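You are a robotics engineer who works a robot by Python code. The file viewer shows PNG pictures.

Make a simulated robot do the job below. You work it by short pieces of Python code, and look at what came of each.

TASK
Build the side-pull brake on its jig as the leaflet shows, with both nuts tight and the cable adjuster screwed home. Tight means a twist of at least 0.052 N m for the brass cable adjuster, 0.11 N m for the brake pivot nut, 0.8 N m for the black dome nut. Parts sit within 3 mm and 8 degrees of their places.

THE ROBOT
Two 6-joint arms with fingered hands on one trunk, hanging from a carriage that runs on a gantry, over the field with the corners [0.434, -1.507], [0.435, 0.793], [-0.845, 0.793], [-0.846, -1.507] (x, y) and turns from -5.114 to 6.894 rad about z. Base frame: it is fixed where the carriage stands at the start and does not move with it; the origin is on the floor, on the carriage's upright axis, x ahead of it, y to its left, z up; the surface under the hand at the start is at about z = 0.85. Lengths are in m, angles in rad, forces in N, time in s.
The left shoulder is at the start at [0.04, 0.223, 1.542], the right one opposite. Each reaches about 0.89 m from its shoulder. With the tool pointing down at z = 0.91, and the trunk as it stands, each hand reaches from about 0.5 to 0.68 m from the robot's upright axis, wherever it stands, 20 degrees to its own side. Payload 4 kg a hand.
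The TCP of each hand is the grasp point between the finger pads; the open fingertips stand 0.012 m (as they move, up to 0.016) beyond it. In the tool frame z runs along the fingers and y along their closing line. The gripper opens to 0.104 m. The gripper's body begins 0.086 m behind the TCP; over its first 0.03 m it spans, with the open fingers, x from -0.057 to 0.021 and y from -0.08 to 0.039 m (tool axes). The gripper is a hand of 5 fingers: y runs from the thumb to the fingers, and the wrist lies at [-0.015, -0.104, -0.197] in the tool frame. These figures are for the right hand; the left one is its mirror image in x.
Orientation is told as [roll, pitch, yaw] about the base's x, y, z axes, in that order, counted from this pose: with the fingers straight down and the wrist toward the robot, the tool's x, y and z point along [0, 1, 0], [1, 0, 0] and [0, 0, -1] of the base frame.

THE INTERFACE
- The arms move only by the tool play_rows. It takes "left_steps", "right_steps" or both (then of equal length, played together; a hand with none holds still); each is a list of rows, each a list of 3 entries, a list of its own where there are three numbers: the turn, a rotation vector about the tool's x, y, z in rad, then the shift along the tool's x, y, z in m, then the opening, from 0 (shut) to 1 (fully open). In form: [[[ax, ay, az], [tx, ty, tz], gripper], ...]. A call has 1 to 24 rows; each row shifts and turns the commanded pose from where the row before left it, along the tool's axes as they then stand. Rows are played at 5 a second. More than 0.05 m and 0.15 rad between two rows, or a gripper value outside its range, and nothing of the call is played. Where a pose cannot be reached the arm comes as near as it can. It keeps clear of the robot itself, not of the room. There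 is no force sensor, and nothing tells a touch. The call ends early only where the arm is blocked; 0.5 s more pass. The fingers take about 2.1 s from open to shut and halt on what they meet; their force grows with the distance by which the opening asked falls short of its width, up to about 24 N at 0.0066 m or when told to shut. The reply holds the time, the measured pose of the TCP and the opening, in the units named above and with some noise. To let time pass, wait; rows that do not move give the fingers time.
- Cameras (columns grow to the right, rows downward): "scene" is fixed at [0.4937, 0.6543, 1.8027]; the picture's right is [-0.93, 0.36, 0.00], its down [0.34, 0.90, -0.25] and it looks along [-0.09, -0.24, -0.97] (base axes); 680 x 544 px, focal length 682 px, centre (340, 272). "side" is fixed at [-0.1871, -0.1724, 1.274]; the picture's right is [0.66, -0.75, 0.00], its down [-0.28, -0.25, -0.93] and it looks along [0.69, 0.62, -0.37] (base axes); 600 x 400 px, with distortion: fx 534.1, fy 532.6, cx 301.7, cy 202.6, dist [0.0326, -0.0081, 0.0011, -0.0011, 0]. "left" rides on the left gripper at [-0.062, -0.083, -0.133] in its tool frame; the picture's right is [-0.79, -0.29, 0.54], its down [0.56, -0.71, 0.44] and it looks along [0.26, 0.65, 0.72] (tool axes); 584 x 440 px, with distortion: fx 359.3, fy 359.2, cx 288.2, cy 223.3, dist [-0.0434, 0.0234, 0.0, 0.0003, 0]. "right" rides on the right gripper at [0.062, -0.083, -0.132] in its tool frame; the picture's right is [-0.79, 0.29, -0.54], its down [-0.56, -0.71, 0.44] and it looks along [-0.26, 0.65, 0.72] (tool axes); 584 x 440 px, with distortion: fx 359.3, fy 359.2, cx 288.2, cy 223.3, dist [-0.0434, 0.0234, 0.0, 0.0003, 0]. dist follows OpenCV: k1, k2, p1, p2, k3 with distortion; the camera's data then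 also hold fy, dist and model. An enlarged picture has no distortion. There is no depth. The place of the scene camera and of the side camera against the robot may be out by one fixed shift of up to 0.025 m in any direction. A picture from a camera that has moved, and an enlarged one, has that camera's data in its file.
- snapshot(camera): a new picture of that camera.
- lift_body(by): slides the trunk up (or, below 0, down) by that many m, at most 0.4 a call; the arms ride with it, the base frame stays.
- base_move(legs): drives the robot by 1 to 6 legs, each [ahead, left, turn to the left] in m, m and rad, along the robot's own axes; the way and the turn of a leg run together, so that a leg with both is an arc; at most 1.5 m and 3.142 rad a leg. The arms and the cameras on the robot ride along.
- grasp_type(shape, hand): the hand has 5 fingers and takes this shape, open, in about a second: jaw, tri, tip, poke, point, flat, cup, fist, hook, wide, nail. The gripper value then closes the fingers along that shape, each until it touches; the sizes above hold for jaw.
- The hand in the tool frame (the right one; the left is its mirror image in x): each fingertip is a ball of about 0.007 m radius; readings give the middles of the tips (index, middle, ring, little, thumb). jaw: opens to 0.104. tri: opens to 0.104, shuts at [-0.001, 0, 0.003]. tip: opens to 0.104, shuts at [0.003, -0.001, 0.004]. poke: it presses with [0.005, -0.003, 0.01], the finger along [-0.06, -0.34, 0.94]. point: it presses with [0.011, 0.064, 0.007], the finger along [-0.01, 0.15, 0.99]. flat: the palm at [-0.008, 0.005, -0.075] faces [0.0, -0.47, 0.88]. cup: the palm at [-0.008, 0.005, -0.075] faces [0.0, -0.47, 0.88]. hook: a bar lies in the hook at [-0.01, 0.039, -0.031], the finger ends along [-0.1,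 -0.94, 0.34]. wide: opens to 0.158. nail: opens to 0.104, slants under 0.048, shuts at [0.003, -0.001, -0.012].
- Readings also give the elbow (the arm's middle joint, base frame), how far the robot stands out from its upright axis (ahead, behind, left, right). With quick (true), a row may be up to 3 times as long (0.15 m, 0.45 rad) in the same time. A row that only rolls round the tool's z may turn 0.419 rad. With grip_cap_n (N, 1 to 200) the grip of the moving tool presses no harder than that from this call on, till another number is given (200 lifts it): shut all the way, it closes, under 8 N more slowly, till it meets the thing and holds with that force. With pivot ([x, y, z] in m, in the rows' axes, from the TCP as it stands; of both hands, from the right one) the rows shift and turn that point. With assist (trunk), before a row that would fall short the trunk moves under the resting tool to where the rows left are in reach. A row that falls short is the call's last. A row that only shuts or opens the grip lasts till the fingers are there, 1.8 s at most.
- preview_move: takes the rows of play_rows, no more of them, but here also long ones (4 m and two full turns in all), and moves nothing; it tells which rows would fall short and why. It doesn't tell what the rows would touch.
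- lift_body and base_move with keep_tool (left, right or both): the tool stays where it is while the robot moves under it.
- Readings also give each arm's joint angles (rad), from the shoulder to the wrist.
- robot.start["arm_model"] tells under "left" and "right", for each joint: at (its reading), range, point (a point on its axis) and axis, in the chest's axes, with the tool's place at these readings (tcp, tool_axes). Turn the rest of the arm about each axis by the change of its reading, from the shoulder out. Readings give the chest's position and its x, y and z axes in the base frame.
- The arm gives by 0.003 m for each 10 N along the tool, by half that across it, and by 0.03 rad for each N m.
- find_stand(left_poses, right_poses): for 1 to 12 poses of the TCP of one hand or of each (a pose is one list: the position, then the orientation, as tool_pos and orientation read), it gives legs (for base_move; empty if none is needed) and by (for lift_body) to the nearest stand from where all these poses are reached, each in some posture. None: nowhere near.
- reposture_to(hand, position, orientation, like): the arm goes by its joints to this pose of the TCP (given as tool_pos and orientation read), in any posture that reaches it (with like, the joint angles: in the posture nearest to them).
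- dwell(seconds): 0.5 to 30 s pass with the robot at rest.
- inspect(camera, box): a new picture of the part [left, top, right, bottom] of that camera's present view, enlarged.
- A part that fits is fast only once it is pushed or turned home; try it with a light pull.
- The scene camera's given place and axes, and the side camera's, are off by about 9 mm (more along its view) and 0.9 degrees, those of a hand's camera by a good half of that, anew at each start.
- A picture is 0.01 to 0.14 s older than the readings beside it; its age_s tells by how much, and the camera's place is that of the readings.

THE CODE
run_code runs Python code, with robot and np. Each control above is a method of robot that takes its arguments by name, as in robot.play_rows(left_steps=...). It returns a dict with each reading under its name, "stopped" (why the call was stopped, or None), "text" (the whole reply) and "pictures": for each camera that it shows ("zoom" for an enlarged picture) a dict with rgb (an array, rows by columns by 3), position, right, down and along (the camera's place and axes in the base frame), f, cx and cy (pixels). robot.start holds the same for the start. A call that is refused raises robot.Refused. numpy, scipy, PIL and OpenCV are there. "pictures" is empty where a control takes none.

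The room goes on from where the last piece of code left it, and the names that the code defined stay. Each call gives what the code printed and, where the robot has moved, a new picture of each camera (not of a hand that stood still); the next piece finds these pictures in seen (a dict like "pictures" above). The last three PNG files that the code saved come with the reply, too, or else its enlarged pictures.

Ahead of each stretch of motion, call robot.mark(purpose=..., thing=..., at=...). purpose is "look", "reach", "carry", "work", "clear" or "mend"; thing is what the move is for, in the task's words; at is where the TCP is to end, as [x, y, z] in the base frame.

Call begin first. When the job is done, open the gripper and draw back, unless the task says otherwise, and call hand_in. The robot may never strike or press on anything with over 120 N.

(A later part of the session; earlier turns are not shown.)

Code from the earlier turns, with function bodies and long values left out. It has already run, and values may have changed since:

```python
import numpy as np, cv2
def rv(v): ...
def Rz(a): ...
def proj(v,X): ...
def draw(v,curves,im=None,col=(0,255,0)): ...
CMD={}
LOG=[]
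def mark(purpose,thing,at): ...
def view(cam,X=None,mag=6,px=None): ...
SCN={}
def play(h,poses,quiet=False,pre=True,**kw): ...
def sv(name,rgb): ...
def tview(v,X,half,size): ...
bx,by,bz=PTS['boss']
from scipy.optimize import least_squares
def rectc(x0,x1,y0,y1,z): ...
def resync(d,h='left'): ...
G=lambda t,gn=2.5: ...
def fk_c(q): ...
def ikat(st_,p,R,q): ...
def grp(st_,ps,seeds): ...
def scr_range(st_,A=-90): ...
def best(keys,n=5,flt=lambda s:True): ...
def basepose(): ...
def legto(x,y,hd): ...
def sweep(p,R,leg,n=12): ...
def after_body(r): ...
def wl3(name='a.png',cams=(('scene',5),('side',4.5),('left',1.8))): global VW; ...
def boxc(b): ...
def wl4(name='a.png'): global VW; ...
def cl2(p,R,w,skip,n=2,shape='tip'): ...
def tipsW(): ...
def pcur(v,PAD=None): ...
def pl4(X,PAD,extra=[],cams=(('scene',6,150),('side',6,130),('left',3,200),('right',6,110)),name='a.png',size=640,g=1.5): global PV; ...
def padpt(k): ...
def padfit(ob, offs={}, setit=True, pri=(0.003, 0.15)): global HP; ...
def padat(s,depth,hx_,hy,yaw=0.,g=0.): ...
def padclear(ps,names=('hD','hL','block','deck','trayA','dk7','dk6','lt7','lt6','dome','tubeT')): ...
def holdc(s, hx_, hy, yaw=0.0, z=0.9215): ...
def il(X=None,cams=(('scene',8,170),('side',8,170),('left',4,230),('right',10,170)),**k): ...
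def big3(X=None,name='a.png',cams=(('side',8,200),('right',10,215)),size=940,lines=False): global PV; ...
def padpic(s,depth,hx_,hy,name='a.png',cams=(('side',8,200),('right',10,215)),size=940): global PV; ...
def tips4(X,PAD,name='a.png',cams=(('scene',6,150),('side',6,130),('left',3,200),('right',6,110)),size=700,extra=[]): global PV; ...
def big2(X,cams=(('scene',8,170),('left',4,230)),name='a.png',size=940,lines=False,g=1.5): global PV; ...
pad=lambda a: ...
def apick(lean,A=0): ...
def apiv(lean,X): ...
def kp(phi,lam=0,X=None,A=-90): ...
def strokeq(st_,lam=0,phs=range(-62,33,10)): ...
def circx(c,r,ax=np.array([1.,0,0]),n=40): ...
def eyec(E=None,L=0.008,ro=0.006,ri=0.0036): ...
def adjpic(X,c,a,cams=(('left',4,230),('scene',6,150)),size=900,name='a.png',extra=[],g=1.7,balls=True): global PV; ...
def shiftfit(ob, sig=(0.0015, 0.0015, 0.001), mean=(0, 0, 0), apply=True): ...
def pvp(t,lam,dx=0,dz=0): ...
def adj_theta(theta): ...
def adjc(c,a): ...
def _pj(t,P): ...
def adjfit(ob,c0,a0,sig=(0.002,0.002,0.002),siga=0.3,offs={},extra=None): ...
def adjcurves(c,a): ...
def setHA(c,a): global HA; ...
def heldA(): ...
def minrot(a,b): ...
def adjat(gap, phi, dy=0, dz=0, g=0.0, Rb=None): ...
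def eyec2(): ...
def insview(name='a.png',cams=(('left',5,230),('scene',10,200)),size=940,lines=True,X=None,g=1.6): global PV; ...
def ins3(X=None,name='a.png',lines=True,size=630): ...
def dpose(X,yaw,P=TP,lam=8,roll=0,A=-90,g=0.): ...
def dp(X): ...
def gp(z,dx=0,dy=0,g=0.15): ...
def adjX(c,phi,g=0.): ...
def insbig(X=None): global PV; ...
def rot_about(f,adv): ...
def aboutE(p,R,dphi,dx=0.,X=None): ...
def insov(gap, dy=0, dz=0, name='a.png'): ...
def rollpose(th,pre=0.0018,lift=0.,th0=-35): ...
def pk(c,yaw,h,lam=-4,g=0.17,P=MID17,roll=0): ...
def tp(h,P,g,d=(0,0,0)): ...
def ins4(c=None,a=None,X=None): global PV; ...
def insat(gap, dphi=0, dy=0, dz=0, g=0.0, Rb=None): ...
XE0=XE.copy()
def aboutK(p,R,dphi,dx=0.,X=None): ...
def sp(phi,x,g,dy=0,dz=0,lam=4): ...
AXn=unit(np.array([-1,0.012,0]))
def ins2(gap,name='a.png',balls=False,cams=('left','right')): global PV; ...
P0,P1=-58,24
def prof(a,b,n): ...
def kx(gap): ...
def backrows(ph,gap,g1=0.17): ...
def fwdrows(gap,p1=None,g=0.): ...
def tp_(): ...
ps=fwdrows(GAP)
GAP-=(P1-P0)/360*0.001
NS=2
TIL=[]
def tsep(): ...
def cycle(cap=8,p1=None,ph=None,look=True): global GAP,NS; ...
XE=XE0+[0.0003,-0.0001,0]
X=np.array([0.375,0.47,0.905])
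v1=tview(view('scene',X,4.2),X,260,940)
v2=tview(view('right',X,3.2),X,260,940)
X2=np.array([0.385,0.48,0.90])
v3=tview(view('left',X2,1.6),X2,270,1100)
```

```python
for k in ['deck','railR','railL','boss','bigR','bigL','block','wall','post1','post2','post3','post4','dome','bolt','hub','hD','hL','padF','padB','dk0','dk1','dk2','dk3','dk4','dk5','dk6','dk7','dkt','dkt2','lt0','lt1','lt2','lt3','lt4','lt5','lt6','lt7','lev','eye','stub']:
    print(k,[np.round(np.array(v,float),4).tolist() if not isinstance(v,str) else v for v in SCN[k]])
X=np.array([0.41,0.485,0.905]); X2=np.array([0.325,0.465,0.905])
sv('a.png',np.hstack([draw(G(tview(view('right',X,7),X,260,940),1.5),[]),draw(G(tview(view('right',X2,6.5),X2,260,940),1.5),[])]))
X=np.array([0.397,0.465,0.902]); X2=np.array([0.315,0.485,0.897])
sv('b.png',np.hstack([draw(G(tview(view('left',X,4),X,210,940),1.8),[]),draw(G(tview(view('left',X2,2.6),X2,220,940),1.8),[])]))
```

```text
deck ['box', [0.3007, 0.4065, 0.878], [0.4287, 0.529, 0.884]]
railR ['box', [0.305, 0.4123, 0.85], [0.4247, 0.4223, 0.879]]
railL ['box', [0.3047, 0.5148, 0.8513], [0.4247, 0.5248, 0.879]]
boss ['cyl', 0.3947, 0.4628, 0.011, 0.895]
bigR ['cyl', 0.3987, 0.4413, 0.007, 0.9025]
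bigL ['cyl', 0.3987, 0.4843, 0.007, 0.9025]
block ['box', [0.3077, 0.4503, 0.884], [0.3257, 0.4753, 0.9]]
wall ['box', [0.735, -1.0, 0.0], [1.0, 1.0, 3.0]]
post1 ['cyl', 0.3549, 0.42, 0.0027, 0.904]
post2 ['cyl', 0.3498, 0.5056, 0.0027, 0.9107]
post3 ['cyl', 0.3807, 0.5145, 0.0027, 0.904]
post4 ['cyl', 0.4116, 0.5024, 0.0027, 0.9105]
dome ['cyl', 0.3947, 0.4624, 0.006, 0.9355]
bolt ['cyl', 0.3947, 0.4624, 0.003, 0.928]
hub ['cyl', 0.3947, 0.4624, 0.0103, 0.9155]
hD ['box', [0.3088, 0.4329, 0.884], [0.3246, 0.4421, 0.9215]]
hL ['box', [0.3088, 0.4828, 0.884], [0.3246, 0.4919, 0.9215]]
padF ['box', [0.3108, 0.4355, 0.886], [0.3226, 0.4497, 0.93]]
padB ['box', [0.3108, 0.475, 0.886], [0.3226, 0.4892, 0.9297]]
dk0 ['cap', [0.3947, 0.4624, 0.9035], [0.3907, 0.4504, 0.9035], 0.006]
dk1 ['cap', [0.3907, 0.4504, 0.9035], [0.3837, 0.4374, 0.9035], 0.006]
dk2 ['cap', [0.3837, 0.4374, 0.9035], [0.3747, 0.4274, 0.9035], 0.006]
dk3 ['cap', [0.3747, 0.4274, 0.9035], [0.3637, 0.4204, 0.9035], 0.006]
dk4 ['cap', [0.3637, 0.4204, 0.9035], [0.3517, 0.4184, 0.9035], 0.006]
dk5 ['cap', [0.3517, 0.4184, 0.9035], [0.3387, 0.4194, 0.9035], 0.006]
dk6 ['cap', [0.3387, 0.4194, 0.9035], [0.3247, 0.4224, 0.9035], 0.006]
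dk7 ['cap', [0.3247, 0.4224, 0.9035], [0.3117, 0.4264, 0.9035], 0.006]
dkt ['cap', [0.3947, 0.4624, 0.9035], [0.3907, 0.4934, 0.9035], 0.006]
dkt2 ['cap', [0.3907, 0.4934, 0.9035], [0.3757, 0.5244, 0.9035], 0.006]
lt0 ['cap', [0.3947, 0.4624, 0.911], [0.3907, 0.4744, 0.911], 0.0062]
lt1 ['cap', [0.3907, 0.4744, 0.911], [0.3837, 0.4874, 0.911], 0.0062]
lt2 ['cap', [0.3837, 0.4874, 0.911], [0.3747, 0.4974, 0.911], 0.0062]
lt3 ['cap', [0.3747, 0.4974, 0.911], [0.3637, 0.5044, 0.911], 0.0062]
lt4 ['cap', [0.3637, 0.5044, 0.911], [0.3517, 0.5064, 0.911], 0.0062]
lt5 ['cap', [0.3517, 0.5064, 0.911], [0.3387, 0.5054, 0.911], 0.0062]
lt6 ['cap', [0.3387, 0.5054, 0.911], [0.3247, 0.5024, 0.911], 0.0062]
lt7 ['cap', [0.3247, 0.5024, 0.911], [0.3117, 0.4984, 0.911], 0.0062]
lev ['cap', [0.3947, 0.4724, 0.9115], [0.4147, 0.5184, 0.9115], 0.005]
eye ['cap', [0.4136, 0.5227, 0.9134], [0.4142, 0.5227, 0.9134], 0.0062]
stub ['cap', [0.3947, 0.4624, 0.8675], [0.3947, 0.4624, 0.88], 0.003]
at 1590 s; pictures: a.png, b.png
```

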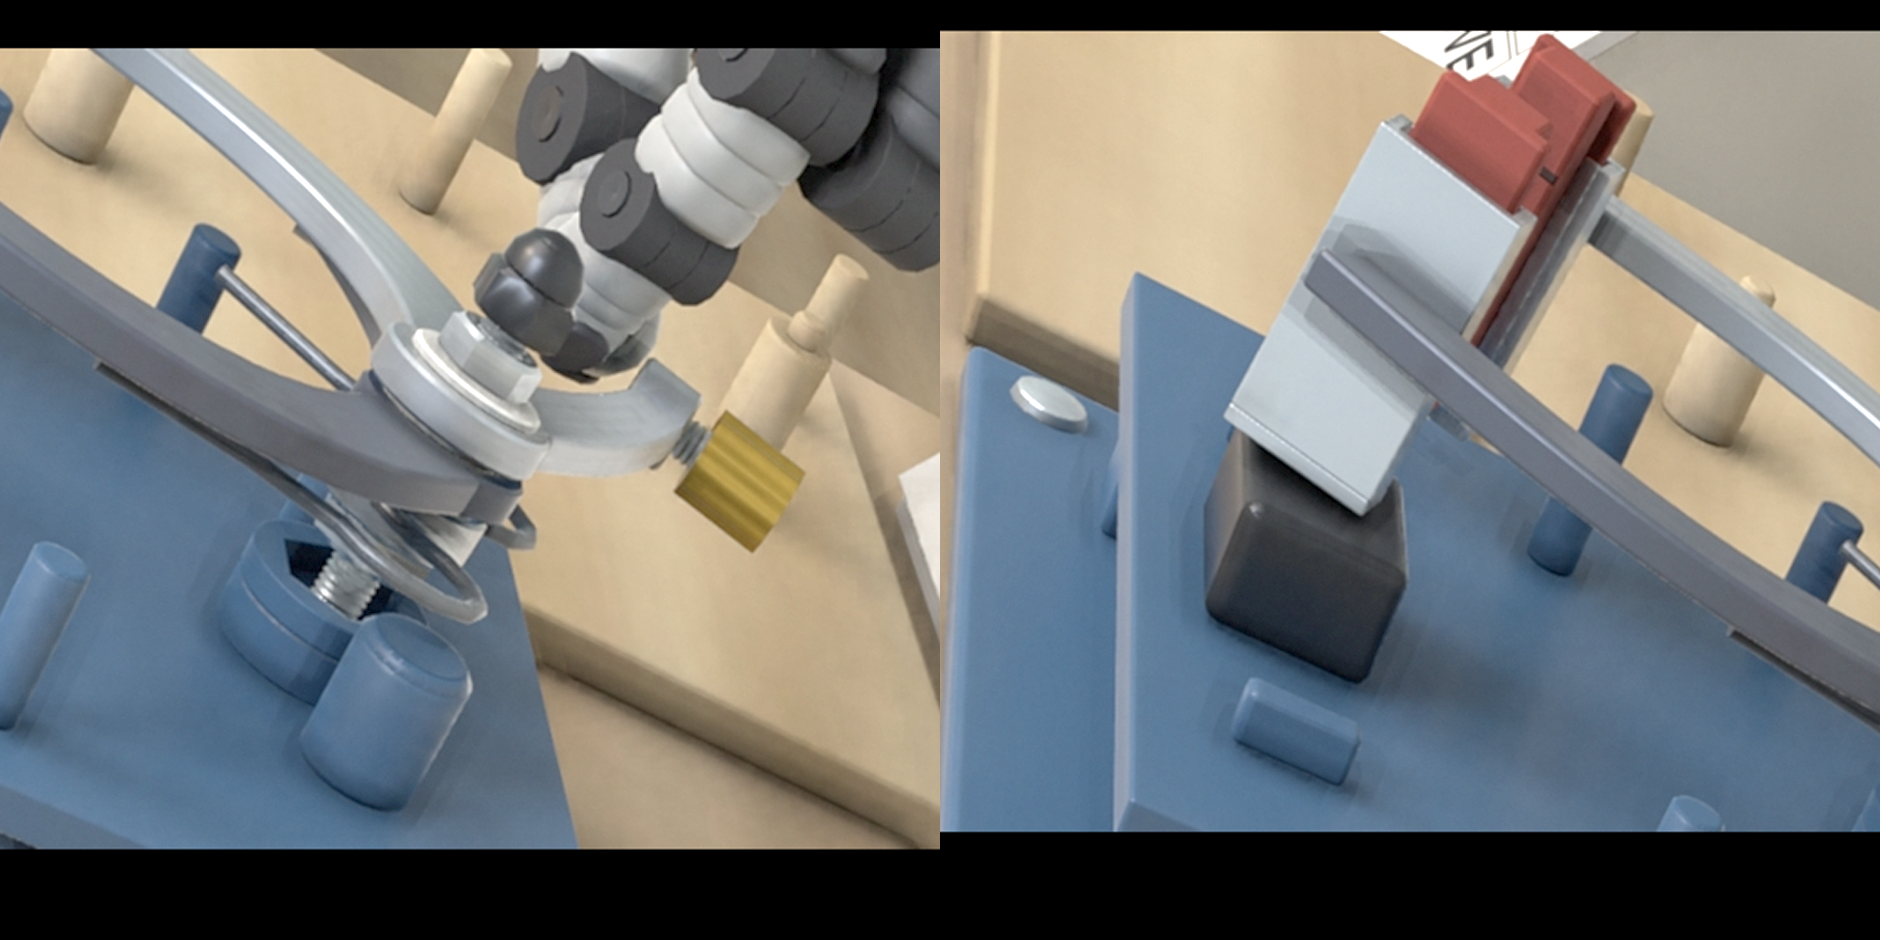

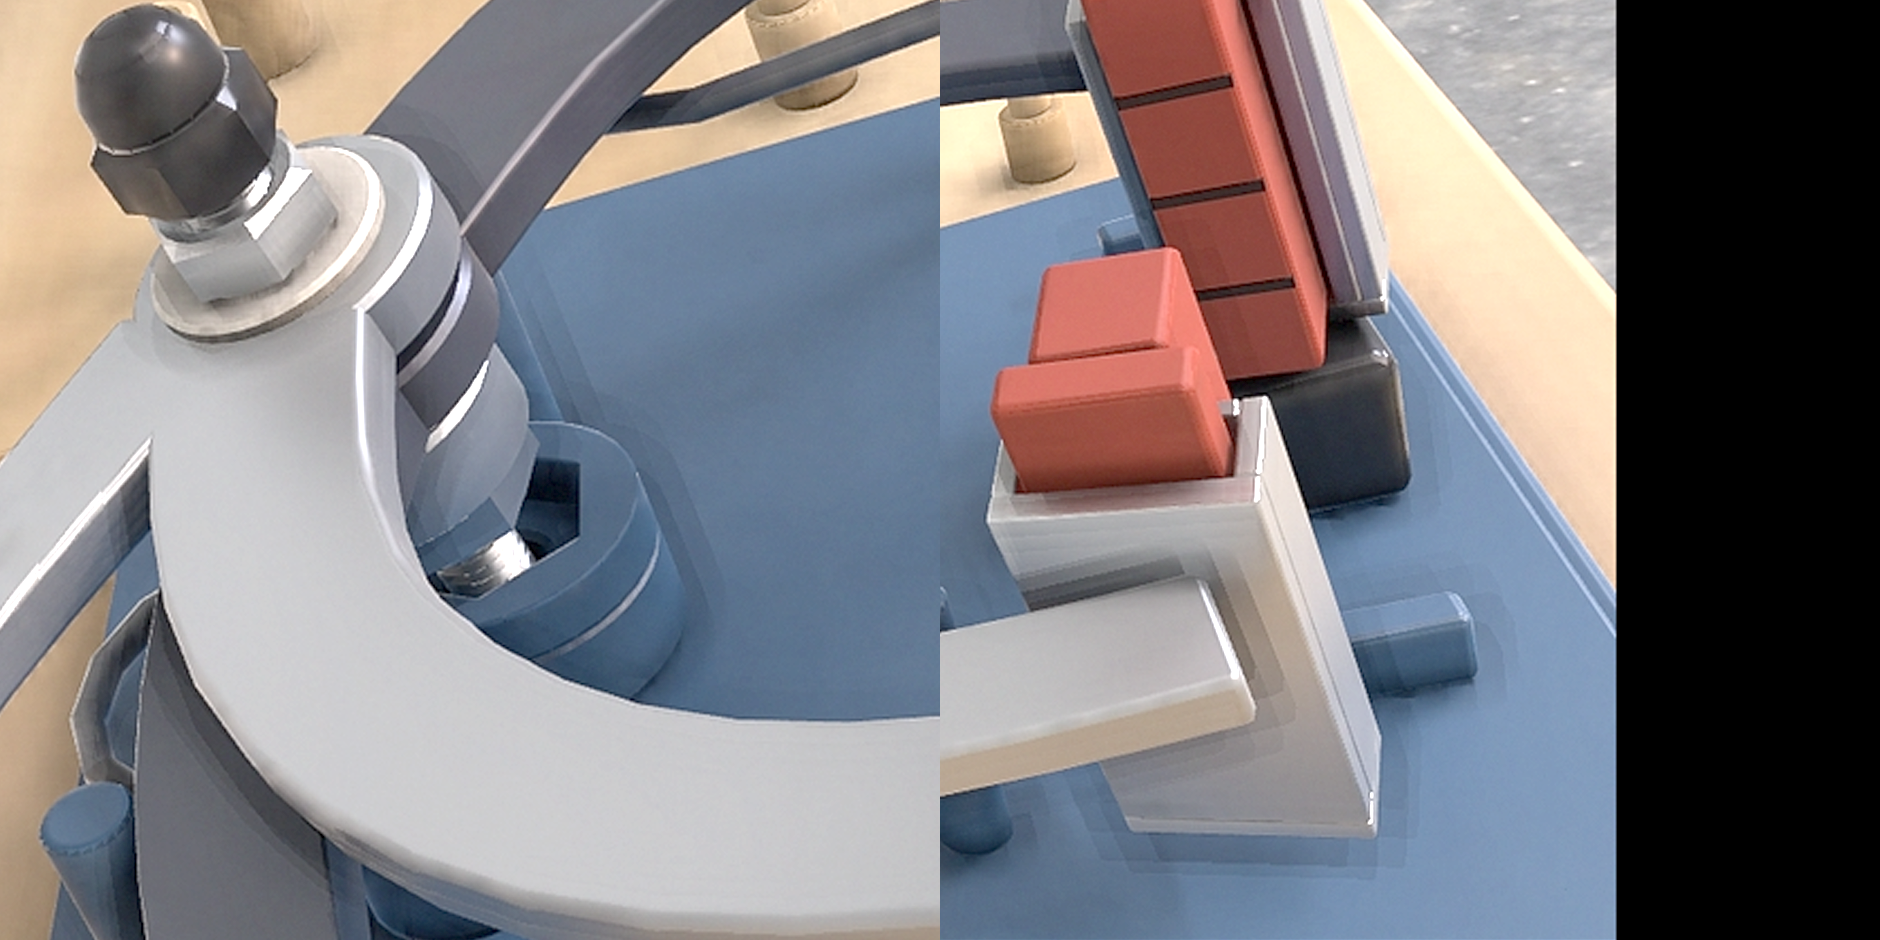

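```python
LM={'dF':(0.3088,0.4329,0.9215),'dR':(0.3246,0.4329,0.9215),'lF':(0.3088,0.4919,0.9215),'lR':(0.3246,0.4919,0.9215),'kn':(0.4326,0.5227,0.9134),'do':(bx,by,0.9305)}
LM={k:np.array(v) for k,v in LM.items()}
obs=[(v1,'dF',825,279),(v1,'dR',733,280),(v1,'lF',843,636),(v1,'lR',752,640),(v1,'do',343,479),
     (v2,'dF',253,203),(v2,'dR',317,252),(v2,'kn',735,523),(v2,'do',626,413),
     (v3,'lF',967,500),(v3,'lR',808,508),(v3,'do',362,360)]
B0=np.array([bx,by,0.895])
def bfit(obs,x0=np.zeros(6)):
    def f(x):
        Q=rv(x[3:]); out=[]
        for t,k,u,w in obs:
            X=B0+x[:3]+Q@(LM[k]-B0); s=np.linalg.norm(np.array(proj(t,X+np.array(t['right'])*0.001))-proj(t,X)); out+=list((np.array(proj(t,X))-[u,w])/s)
        return np.array(out)
    s=least_squares(f,x0,x_scale=[.001]*3+[.02]*3); print('res',s.fun.round(1)); Q=rv(s.x[3:])
    print('shift',(s.x[:3]*1e3).round(1),'axis',Q[:,2].round(3),'yaw',np.degrees(np.arctan2(Q[1,0]-Q[0,1],Q[0,0]+Q[1,1])).round(1)); return s.x[:3],Q
bt,BQ=bfit(obs)
def bw(X,bt_=None,Q=None): return B0+(bt if bt_ is None else bt_)+(BQ if Q is None else Q)@(np.asarray(X)-B0)
for k,X in dict(dBot=(0.3167,0.4375,0.8875),lBot=(0.3167,0.4875,0.8875),eye=(0.4139,0.5227,0.9134),levp4=(0.4116,0.5024,0.9105),tailp3=(0.3807,0.5145,0.904),ltp2=(0.3498,0.5056,0.9107),dkp1=(0.3549,0.42,0.904),spR=(0.3987,0.4413,0.9025),spL=(0.3987,0.4843,0.9025),stub=(bx,by,0.8675),hexb=(bx,by,0.89),dome=(bx,by,0.9355)).items():
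    print(k,bw(X).round(4),'dz',round((bw(X)-X)[2]*1e3,1))
print(tipsW()[[0,4]])
```

```text
res [-0.8  2.3 -0.6  2.7 -1.5 -0.9 -1.6 -1.1 -2.  -0.8 -0.2 -0.9  0.7 -0.2  0.4 -0.1  1.2  0.1  2.8 -0.8  2.5 -0.6  2.2 -0.1]
shift [3.3 1.8 8.4] axis [0.112 0.138 0.984] yaw -19.6
dBot [0.3158 0.4665 0.9048] dz 17.3
lBot [0.3321 0.513  0.8964] dz 8.9
eye [0.4378 0.5163 0.9102] dz -3.2
levp4 [0.4287 0.4978 0.9109] dz 0.4
tailp3 [0.4029 0.5187 0.9043] dz 0.3
ltp2 [0.3717 0.5218 0.9142] dz 3.5
dkp1 [0.3478 0.4395 0.9217] dz 17.7
spR [0.3957 0.4443 0.9141] dz 11.6
spL [0.4097 0.4843 0.9068] dz 4.3
stub [0.395  0.4604 0.8763] dz 8.8
hexb [0.3975 0.4635 0.8985] dz 8.5
dome [0.4026 0.4698 0.9432] dz 7.7
[[0.4265 0.521  0.9169]
 [0.4309 0.5274 0.9142]]
at 1590 s; pictures: none, as the robot has not moved
```

```python
p,R=CMD['left']
ps=[(p+np.array(d)*1e-3,R,g) for d,g in (((-1,0.3,0.3),0),((-2,1,1.2),0),((-3,2,3),0),((-3,3,6),0),((-2,4.5,10),0),((0,6,15),0),((2,7,20),0))]
mark('mend','side-pull brake',ps[-1][0])
r=play('left',ps)
def bviews():
    global v1,v2,v3
    X=np.array([0.375,0.475,0.905])
    v1=tview(view('scene',X,4.2),X,260,940); v2=tview(view('right',X,3.4),X,255,940)
    sv('a.png',np.hstack([draw(G(v1,1.5),[]),draw(G(v2,1.5),[])]))
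    X2=np.array([0.385,0.48,0.90]); v3=tview(view('left',X2,1.6),X2,270,1100)
    sv('b.png',draw(G(v3,1.7),[]))
bviews()
```

```text
left826 t 1592.0 cmd [0.4336 0.5307 0.9364] rpy [-12.5 -20.9 -68.6] w 0.0002 | read-cmd [-3.4 -0.7 -2.1] fk-cmd [-3.1  1.3 -3.4] rot [ 1. -2. -2.]
at 1592 s; pictures: scene, left, side, a.png, b.png
```

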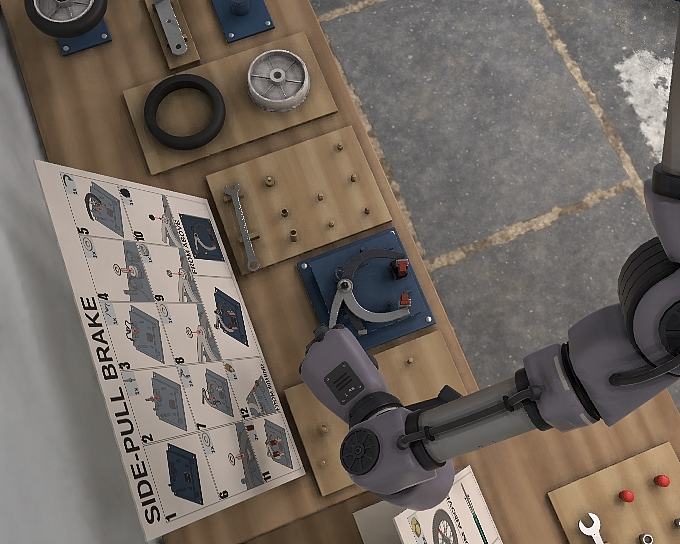

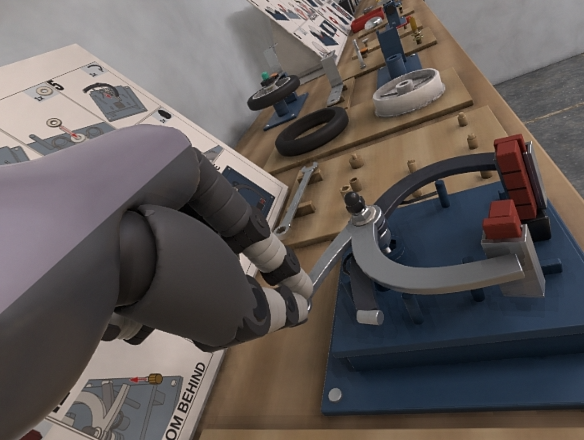

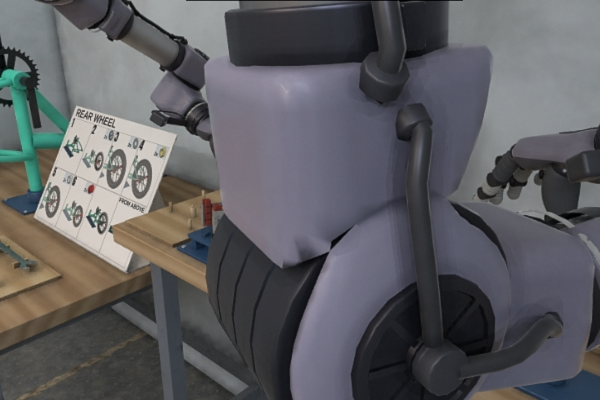

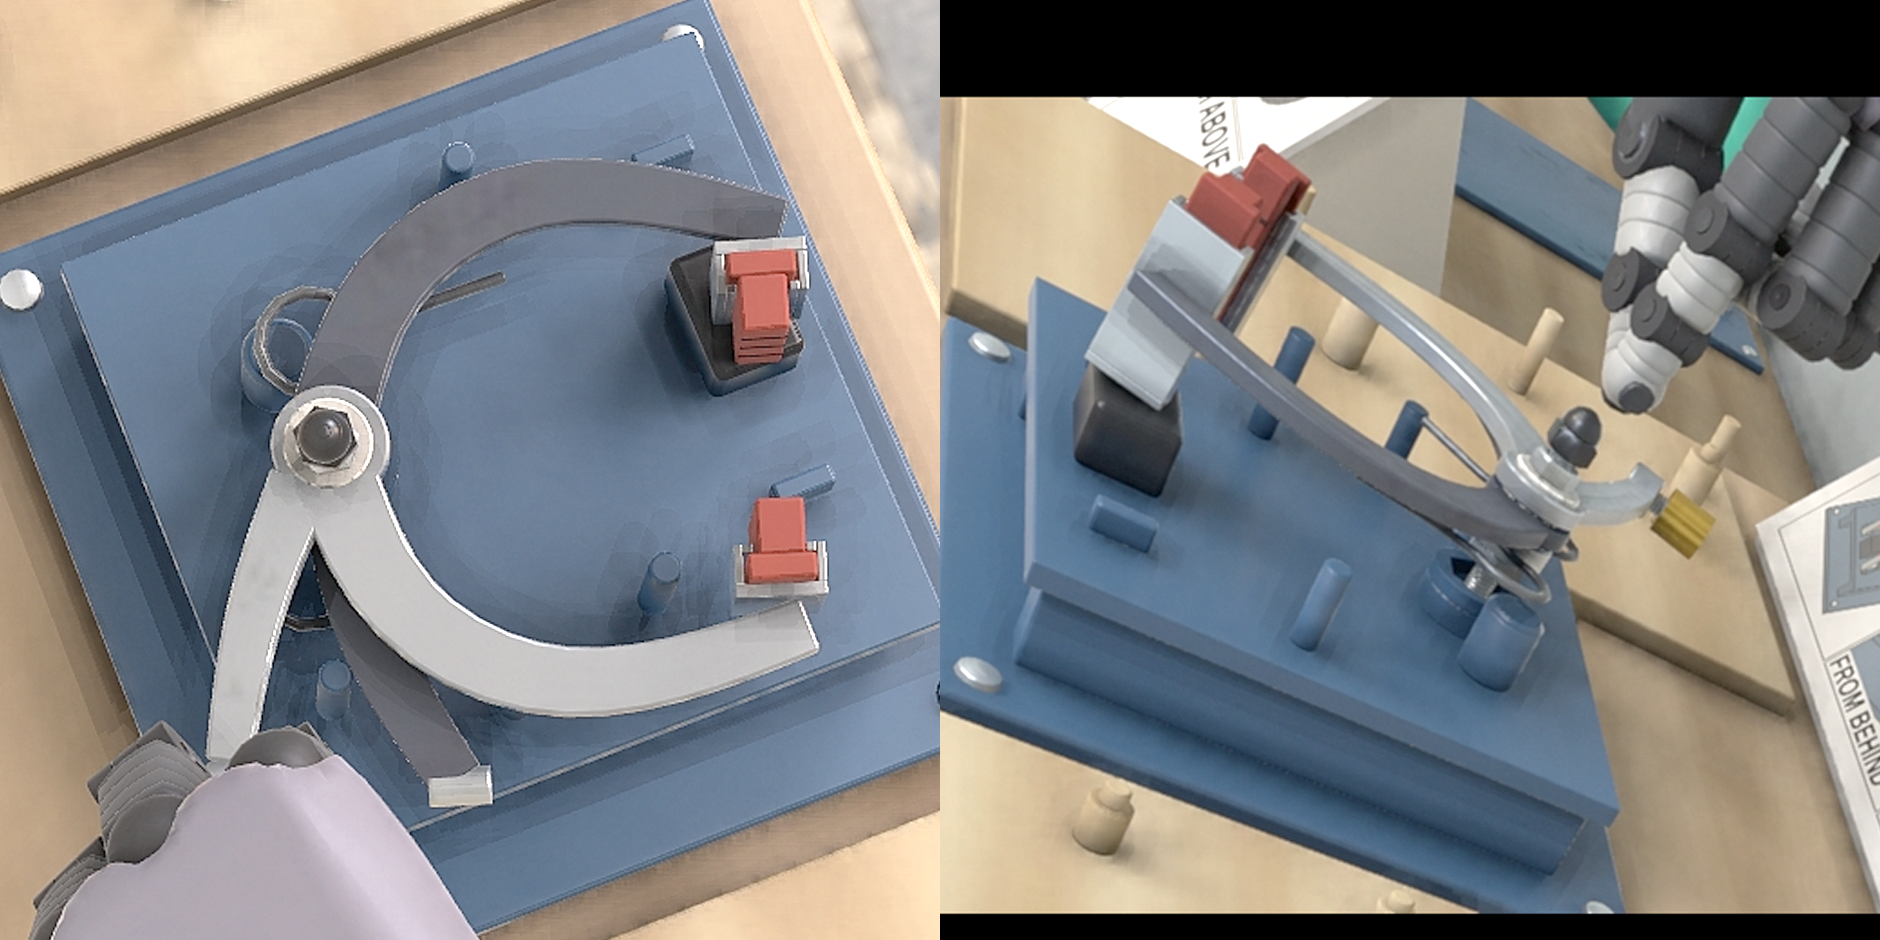

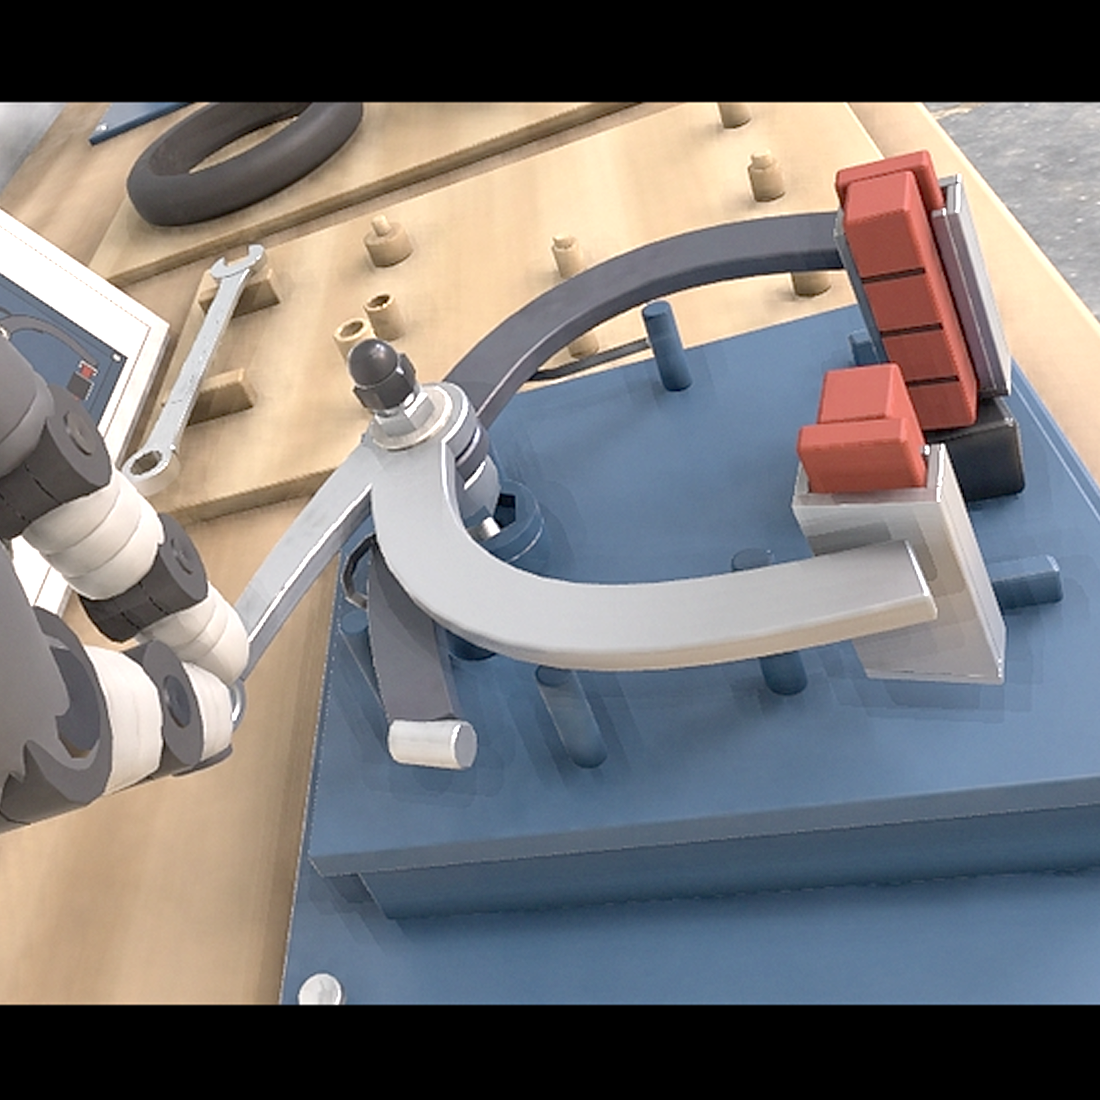

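```python
for e in LOG[806:]:
    p,R=e['cmd']['left']; q=np.array(e['left_joint angles'])
    print(e['n'],e['time_s'],(p*1e3).round(1),((np.array(e['left_tool_pos'])-p)*1e3).round(1),np.degrees(e['left_orientation']).round(1),e['chest position'],q)
import dis
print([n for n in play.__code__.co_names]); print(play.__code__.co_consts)
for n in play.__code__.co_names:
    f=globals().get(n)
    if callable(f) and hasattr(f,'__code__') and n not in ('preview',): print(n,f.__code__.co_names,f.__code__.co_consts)
```

```text
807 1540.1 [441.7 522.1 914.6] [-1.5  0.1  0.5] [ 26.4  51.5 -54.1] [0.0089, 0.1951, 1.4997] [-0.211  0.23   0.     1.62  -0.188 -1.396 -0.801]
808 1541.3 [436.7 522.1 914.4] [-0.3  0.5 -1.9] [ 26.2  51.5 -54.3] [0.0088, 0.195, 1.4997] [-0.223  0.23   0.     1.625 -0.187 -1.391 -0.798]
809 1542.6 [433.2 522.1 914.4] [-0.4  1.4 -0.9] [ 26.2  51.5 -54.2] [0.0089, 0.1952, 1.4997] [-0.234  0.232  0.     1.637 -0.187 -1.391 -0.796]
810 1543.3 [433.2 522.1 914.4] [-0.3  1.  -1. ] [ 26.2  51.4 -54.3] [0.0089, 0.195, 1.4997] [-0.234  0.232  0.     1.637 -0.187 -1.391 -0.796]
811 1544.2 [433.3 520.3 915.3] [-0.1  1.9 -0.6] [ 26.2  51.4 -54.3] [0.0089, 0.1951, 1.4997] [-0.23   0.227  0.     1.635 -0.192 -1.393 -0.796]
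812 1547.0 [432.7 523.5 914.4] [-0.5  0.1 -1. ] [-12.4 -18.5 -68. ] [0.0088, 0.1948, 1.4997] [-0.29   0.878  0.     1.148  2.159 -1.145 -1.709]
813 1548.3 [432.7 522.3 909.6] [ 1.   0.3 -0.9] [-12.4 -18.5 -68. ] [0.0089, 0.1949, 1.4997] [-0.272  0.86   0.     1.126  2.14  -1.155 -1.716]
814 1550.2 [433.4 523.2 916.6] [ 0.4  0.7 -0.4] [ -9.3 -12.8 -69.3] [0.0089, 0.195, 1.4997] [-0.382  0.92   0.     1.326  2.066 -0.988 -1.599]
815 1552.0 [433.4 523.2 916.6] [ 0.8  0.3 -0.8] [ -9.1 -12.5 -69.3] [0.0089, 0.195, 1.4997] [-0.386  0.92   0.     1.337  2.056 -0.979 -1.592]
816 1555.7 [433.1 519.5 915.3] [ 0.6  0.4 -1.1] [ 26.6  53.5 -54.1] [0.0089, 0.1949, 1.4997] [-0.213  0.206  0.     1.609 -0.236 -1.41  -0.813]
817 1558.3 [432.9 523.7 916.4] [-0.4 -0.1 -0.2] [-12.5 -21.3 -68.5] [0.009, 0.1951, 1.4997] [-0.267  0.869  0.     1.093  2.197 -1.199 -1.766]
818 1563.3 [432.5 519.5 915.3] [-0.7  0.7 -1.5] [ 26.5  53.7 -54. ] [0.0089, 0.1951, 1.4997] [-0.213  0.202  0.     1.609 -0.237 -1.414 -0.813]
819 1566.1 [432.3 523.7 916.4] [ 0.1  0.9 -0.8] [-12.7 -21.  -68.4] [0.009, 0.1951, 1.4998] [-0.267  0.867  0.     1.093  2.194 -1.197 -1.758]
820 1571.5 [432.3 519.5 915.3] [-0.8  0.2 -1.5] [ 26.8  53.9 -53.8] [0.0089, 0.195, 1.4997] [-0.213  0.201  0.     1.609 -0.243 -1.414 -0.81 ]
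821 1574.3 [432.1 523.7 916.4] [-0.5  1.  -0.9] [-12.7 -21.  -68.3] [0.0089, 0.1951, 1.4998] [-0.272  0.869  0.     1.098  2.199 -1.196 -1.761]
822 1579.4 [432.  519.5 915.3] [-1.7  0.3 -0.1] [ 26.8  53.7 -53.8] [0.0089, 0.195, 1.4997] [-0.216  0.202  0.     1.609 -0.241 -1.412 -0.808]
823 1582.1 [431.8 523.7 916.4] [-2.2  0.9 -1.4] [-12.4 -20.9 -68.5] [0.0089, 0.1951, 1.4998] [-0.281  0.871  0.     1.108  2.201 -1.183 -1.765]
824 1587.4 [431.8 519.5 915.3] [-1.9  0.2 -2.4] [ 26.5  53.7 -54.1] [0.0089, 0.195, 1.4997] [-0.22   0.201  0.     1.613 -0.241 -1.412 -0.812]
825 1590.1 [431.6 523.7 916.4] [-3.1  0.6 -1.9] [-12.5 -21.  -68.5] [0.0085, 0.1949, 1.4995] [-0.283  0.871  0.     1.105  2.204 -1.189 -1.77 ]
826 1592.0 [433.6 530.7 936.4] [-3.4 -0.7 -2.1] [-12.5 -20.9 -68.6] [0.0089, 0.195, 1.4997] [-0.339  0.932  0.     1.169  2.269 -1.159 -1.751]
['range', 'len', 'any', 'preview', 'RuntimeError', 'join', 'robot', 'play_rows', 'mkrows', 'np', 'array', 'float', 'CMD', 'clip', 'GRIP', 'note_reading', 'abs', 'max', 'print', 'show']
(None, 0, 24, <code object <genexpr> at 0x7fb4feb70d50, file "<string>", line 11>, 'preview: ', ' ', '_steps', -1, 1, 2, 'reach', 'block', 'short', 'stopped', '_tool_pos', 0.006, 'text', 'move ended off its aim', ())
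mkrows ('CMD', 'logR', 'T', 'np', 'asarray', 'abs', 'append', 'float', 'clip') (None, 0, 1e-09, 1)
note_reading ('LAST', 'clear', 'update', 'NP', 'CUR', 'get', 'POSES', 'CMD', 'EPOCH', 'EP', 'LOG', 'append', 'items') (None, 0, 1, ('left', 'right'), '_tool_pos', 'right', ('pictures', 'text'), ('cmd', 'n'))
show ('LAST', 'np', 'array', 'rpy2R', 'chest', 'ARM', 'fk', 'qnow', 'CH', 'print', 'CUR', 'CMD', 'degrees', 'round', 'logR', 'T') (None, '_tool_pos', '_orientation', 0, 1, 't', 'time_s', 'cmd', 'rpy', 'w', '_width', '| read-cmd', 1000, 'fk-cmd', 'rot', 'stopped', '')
at 1592 s; pictures: none, as the robot has not moved
```

```python
resync([-0.0038,-0.0006,-0.0016])
XA=np.array([0.319,0.49,0.925]); XB=np.array([0.415,0.495,0.918])
w1=tview(view('scene',XA,7),XA,260,940); w2=tview(view('right',XA+[0,0,-0.008],6.5),XA+[0,0,-0.008],250,940)
w3=tview(view('right',XB,7),XB,250,940); w4=tview(view('left',XA+[0,0,-0.008],2.3),XA+[0,0,-0.008],250,940)
blk=[rectc(0.3077,0.3257,0.4503,0.4753,0.9),rectc(0.3007,0.4287,0.4065,0.529,0.884)]
sv('a.png',np.hstack([draw(G(w1,1.5),blk),draw(G(w2,1.5),blk)])); sv('b.png',np.hstack([draw(G(w3,1.5),blk),draw(G(w4,1.7),blk)]))
```

```text
at 1592 s; pictures: a.png, b.png
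```

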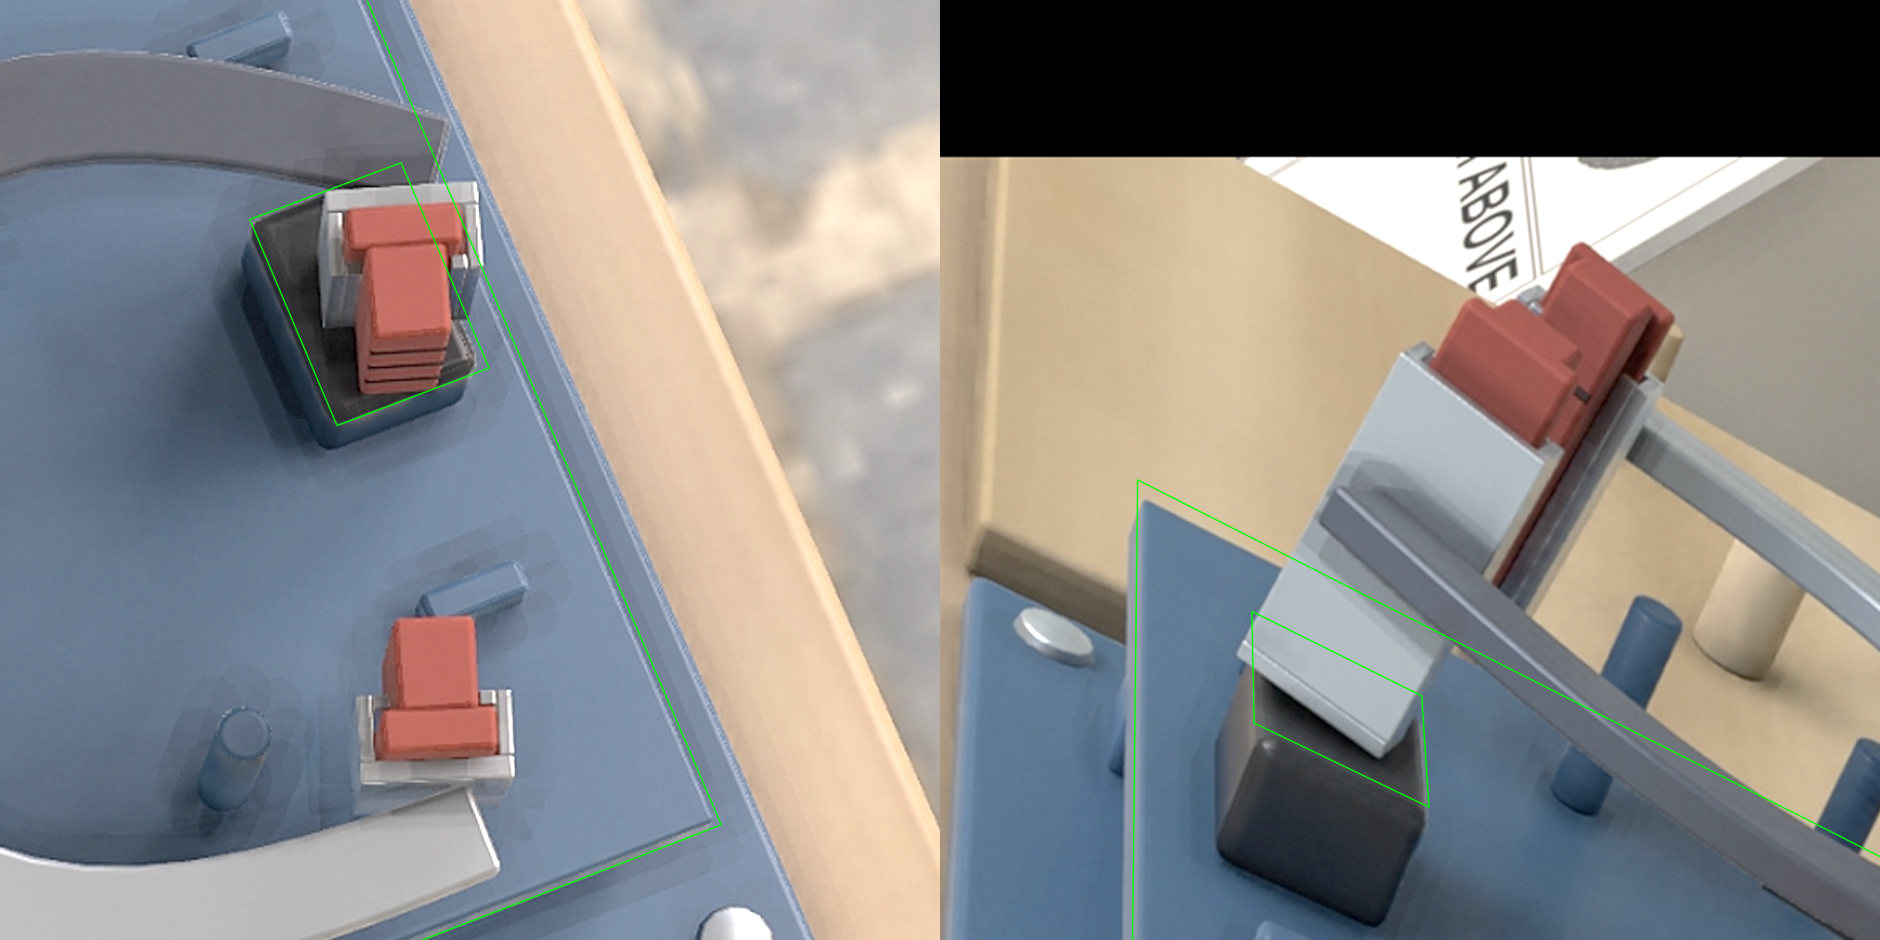

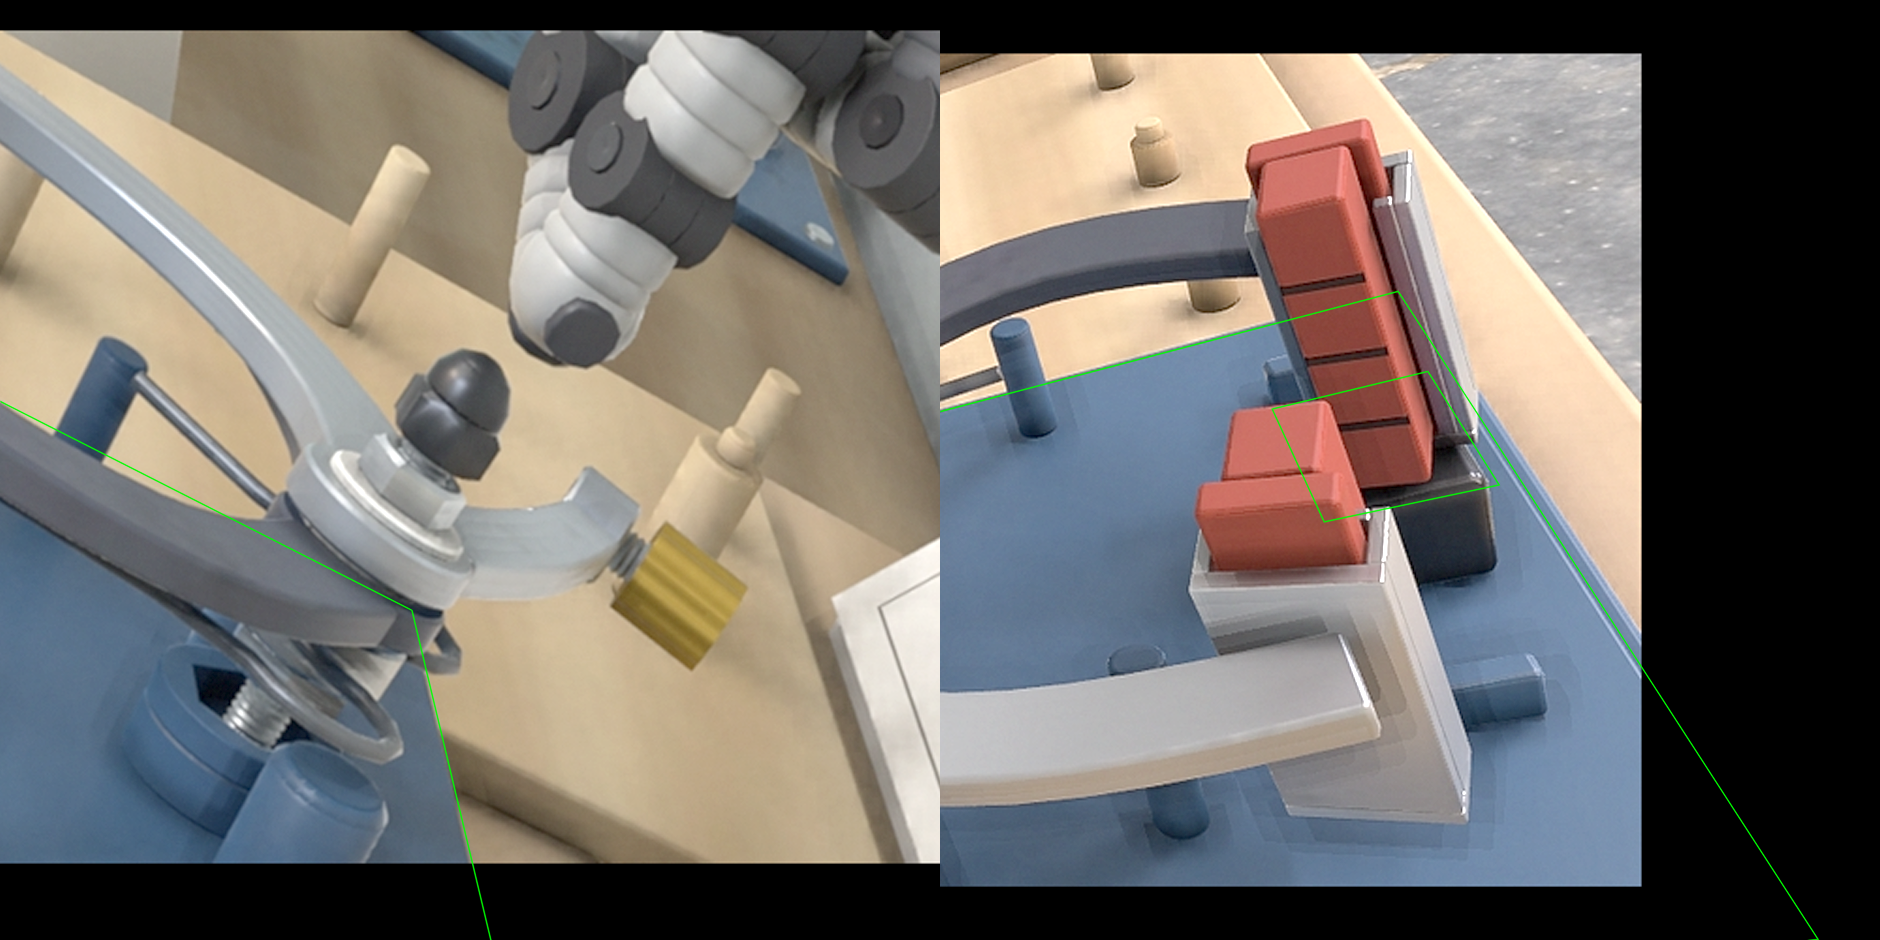

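```python
LM.update(dFb=np.array([0.3088,0.4329,0.8845]),dRb=np.array([0.3246,0.4329,0.8845]),lFb=np.array([0.3088,0.4919,0.8845]),lRb=np.array([0.3246,0.4919,0.8845]))
def bfit(obs,free=True,zb=None):
    def f(x):
        Q=rv(x[3:6]); out=[]
        for t,k,u,w in obs:
            L=LM[k]-B0
            if k.endswith('b'): L=L+[0,0,x[7]]
            if k[0] in 'lk': L=Rz(x[6])@L
            X=B0+x[:3]+Q@L; s=np.linalg.norm(np.array(proj(t,X+np.array(t['right'])*0.001))-proj(t,X)); out+=list((np.array(proj(t,X))-[u,w])/s)
        return np.r_[out,x[6]/(0.2 if free else 1e-4),x[7]/0.003]
    s=least_squares(f,np.zeros(8),x_scale=[.001]*3+[.02]*4+[.001]); print('res',s.fun.round(1)); Q=rv(s.x[3:6])
    print('shift',(s.x[:3]*1e3).round(1),'axis',Q[:,2].round(3),'yaw',np.degrees(np.arctan2(Q[1,0]-Q[0,1],Q[0,0]+Q[1,1])).round(1),'hinge',np.degrees(s.x[6]).round(1),'zb',round(s.x[7]*1e3,1)); return s.x[:3],Q,s.x[6]
obs=[(w1,'dR',326,191),(w1,'dF',477,182),(w1,'lR',361,781),(w1,'lF',514,776),(v1,'do',326,437),
     (w2,'dF',460-4,353-8),(w2,'dR',601-4,459-8),(w2,'dFb',298-4,655-8),(w2,'dRb',440-4,757-8),(w3,'do',469-4,389-6),(w3,'kn',720-4,632-6),
     (w4,'lF',443,580),(w4,'lR',249,590),(w4,'lFb',527,820),(w4,'lRb',348,816),(w4,'dF',470,152)]
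bt,BQ,bh=bfit(obs)
for k,X in dict(dBot=(0.3167,0.4375,0.8845),lBot=(0.3167,0.4875,0.8845),eye=(0.4139,0.5227,0.9134),knob=(0.4266,0.5227,0.9134),stub=(bx,by,0.8675),hexb=(bx,by,0.89),dome=(bx,by,0.9355)).items():
    print(k,bw(X).round(4),'dz',round((bw(X)-X)[2]*1e3,1))
def onz(t,u,w,z):
    s=least_squares(lambda x:np.array(proj(t,[x[0],x[1],z]))-[u,w],[0.35,0.47],x_scale=0.001); return s.x.round(4)
print('bars',onz(w1,420,597,0.888),onz(w1,520,565,0.888),onz(w1,190,45,0.888),onz(w1,285,15,0.888),'post2',onz(w1,246,732,0.9105))
```

```text
res [-0.1 -0.  -0.2 -0.3 -0.1 -0.3 -0.2 -0.3 -0.2 -0.6  0.2 -0.3  0.6  0.2 -0.2 -0.3 -0.1 -0.2 -0.   0.3 -0.2 -0.7 -0.   0.6  0.   0.4 -0.   0.5  0.2 -0.1  0.3
  0.2 -0.2 -0.2]
shift [1.6 0.7 7.8] axis [0.114 0.097 0.989] yaw -17.5 hinge -2.4 zb -0.6
dBot [0.3138 0.4623 0.9018] dz 17.3
lBot [0.3285 0.5097 0.8954] dz 10.9
eye [0.4344 0.5162 0.9118] dz -1.6
knob [0.4464 0.5123 0.9107] dz -2.7
stub [0.3932 0.4604 0.8756] dz 8.1
hexb [0.3958 0.4626 0.8978] dz 7.8
dome [0.401  0.4671 0.9428] dz 7.3
bars [0.3224 0.4942] [0.3107 0.4948] [0.322  0.4265] [0.3107 0.4271] post2 [0.3496 0.5052]
at 1592 s; pictures: none, as the robot has not moved
```

```python
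def hexc(z,ang,r=0.00635,bt_=None,Q=None):
    return np.array([bw([bx+r*np.cos(np.radians(ang+30+60*k)),by+r*np.sin(np.radians(ang+30+60*k)),z],bt_,Q) for k in range(7)])
XD=bw([bx,by,0.926])
d1=tview(view('scene',XD,14),XD,200,620); d2=tview(view('right',XD,16),XD,230,620); d3=tview(view('left',XD,5),XD,230,620)
ax_=[np.array([bw([bx,by,z]) for z in (0.89,0.9355)])]
sv('a.png',np.hstack([draw(G(t,1.9),ax_) for t in (d1,d2,d3)]))
print(XD)
```

```text
[0.3999 0.4661 0.9334]
at 1592 s; pictures: a.png
```

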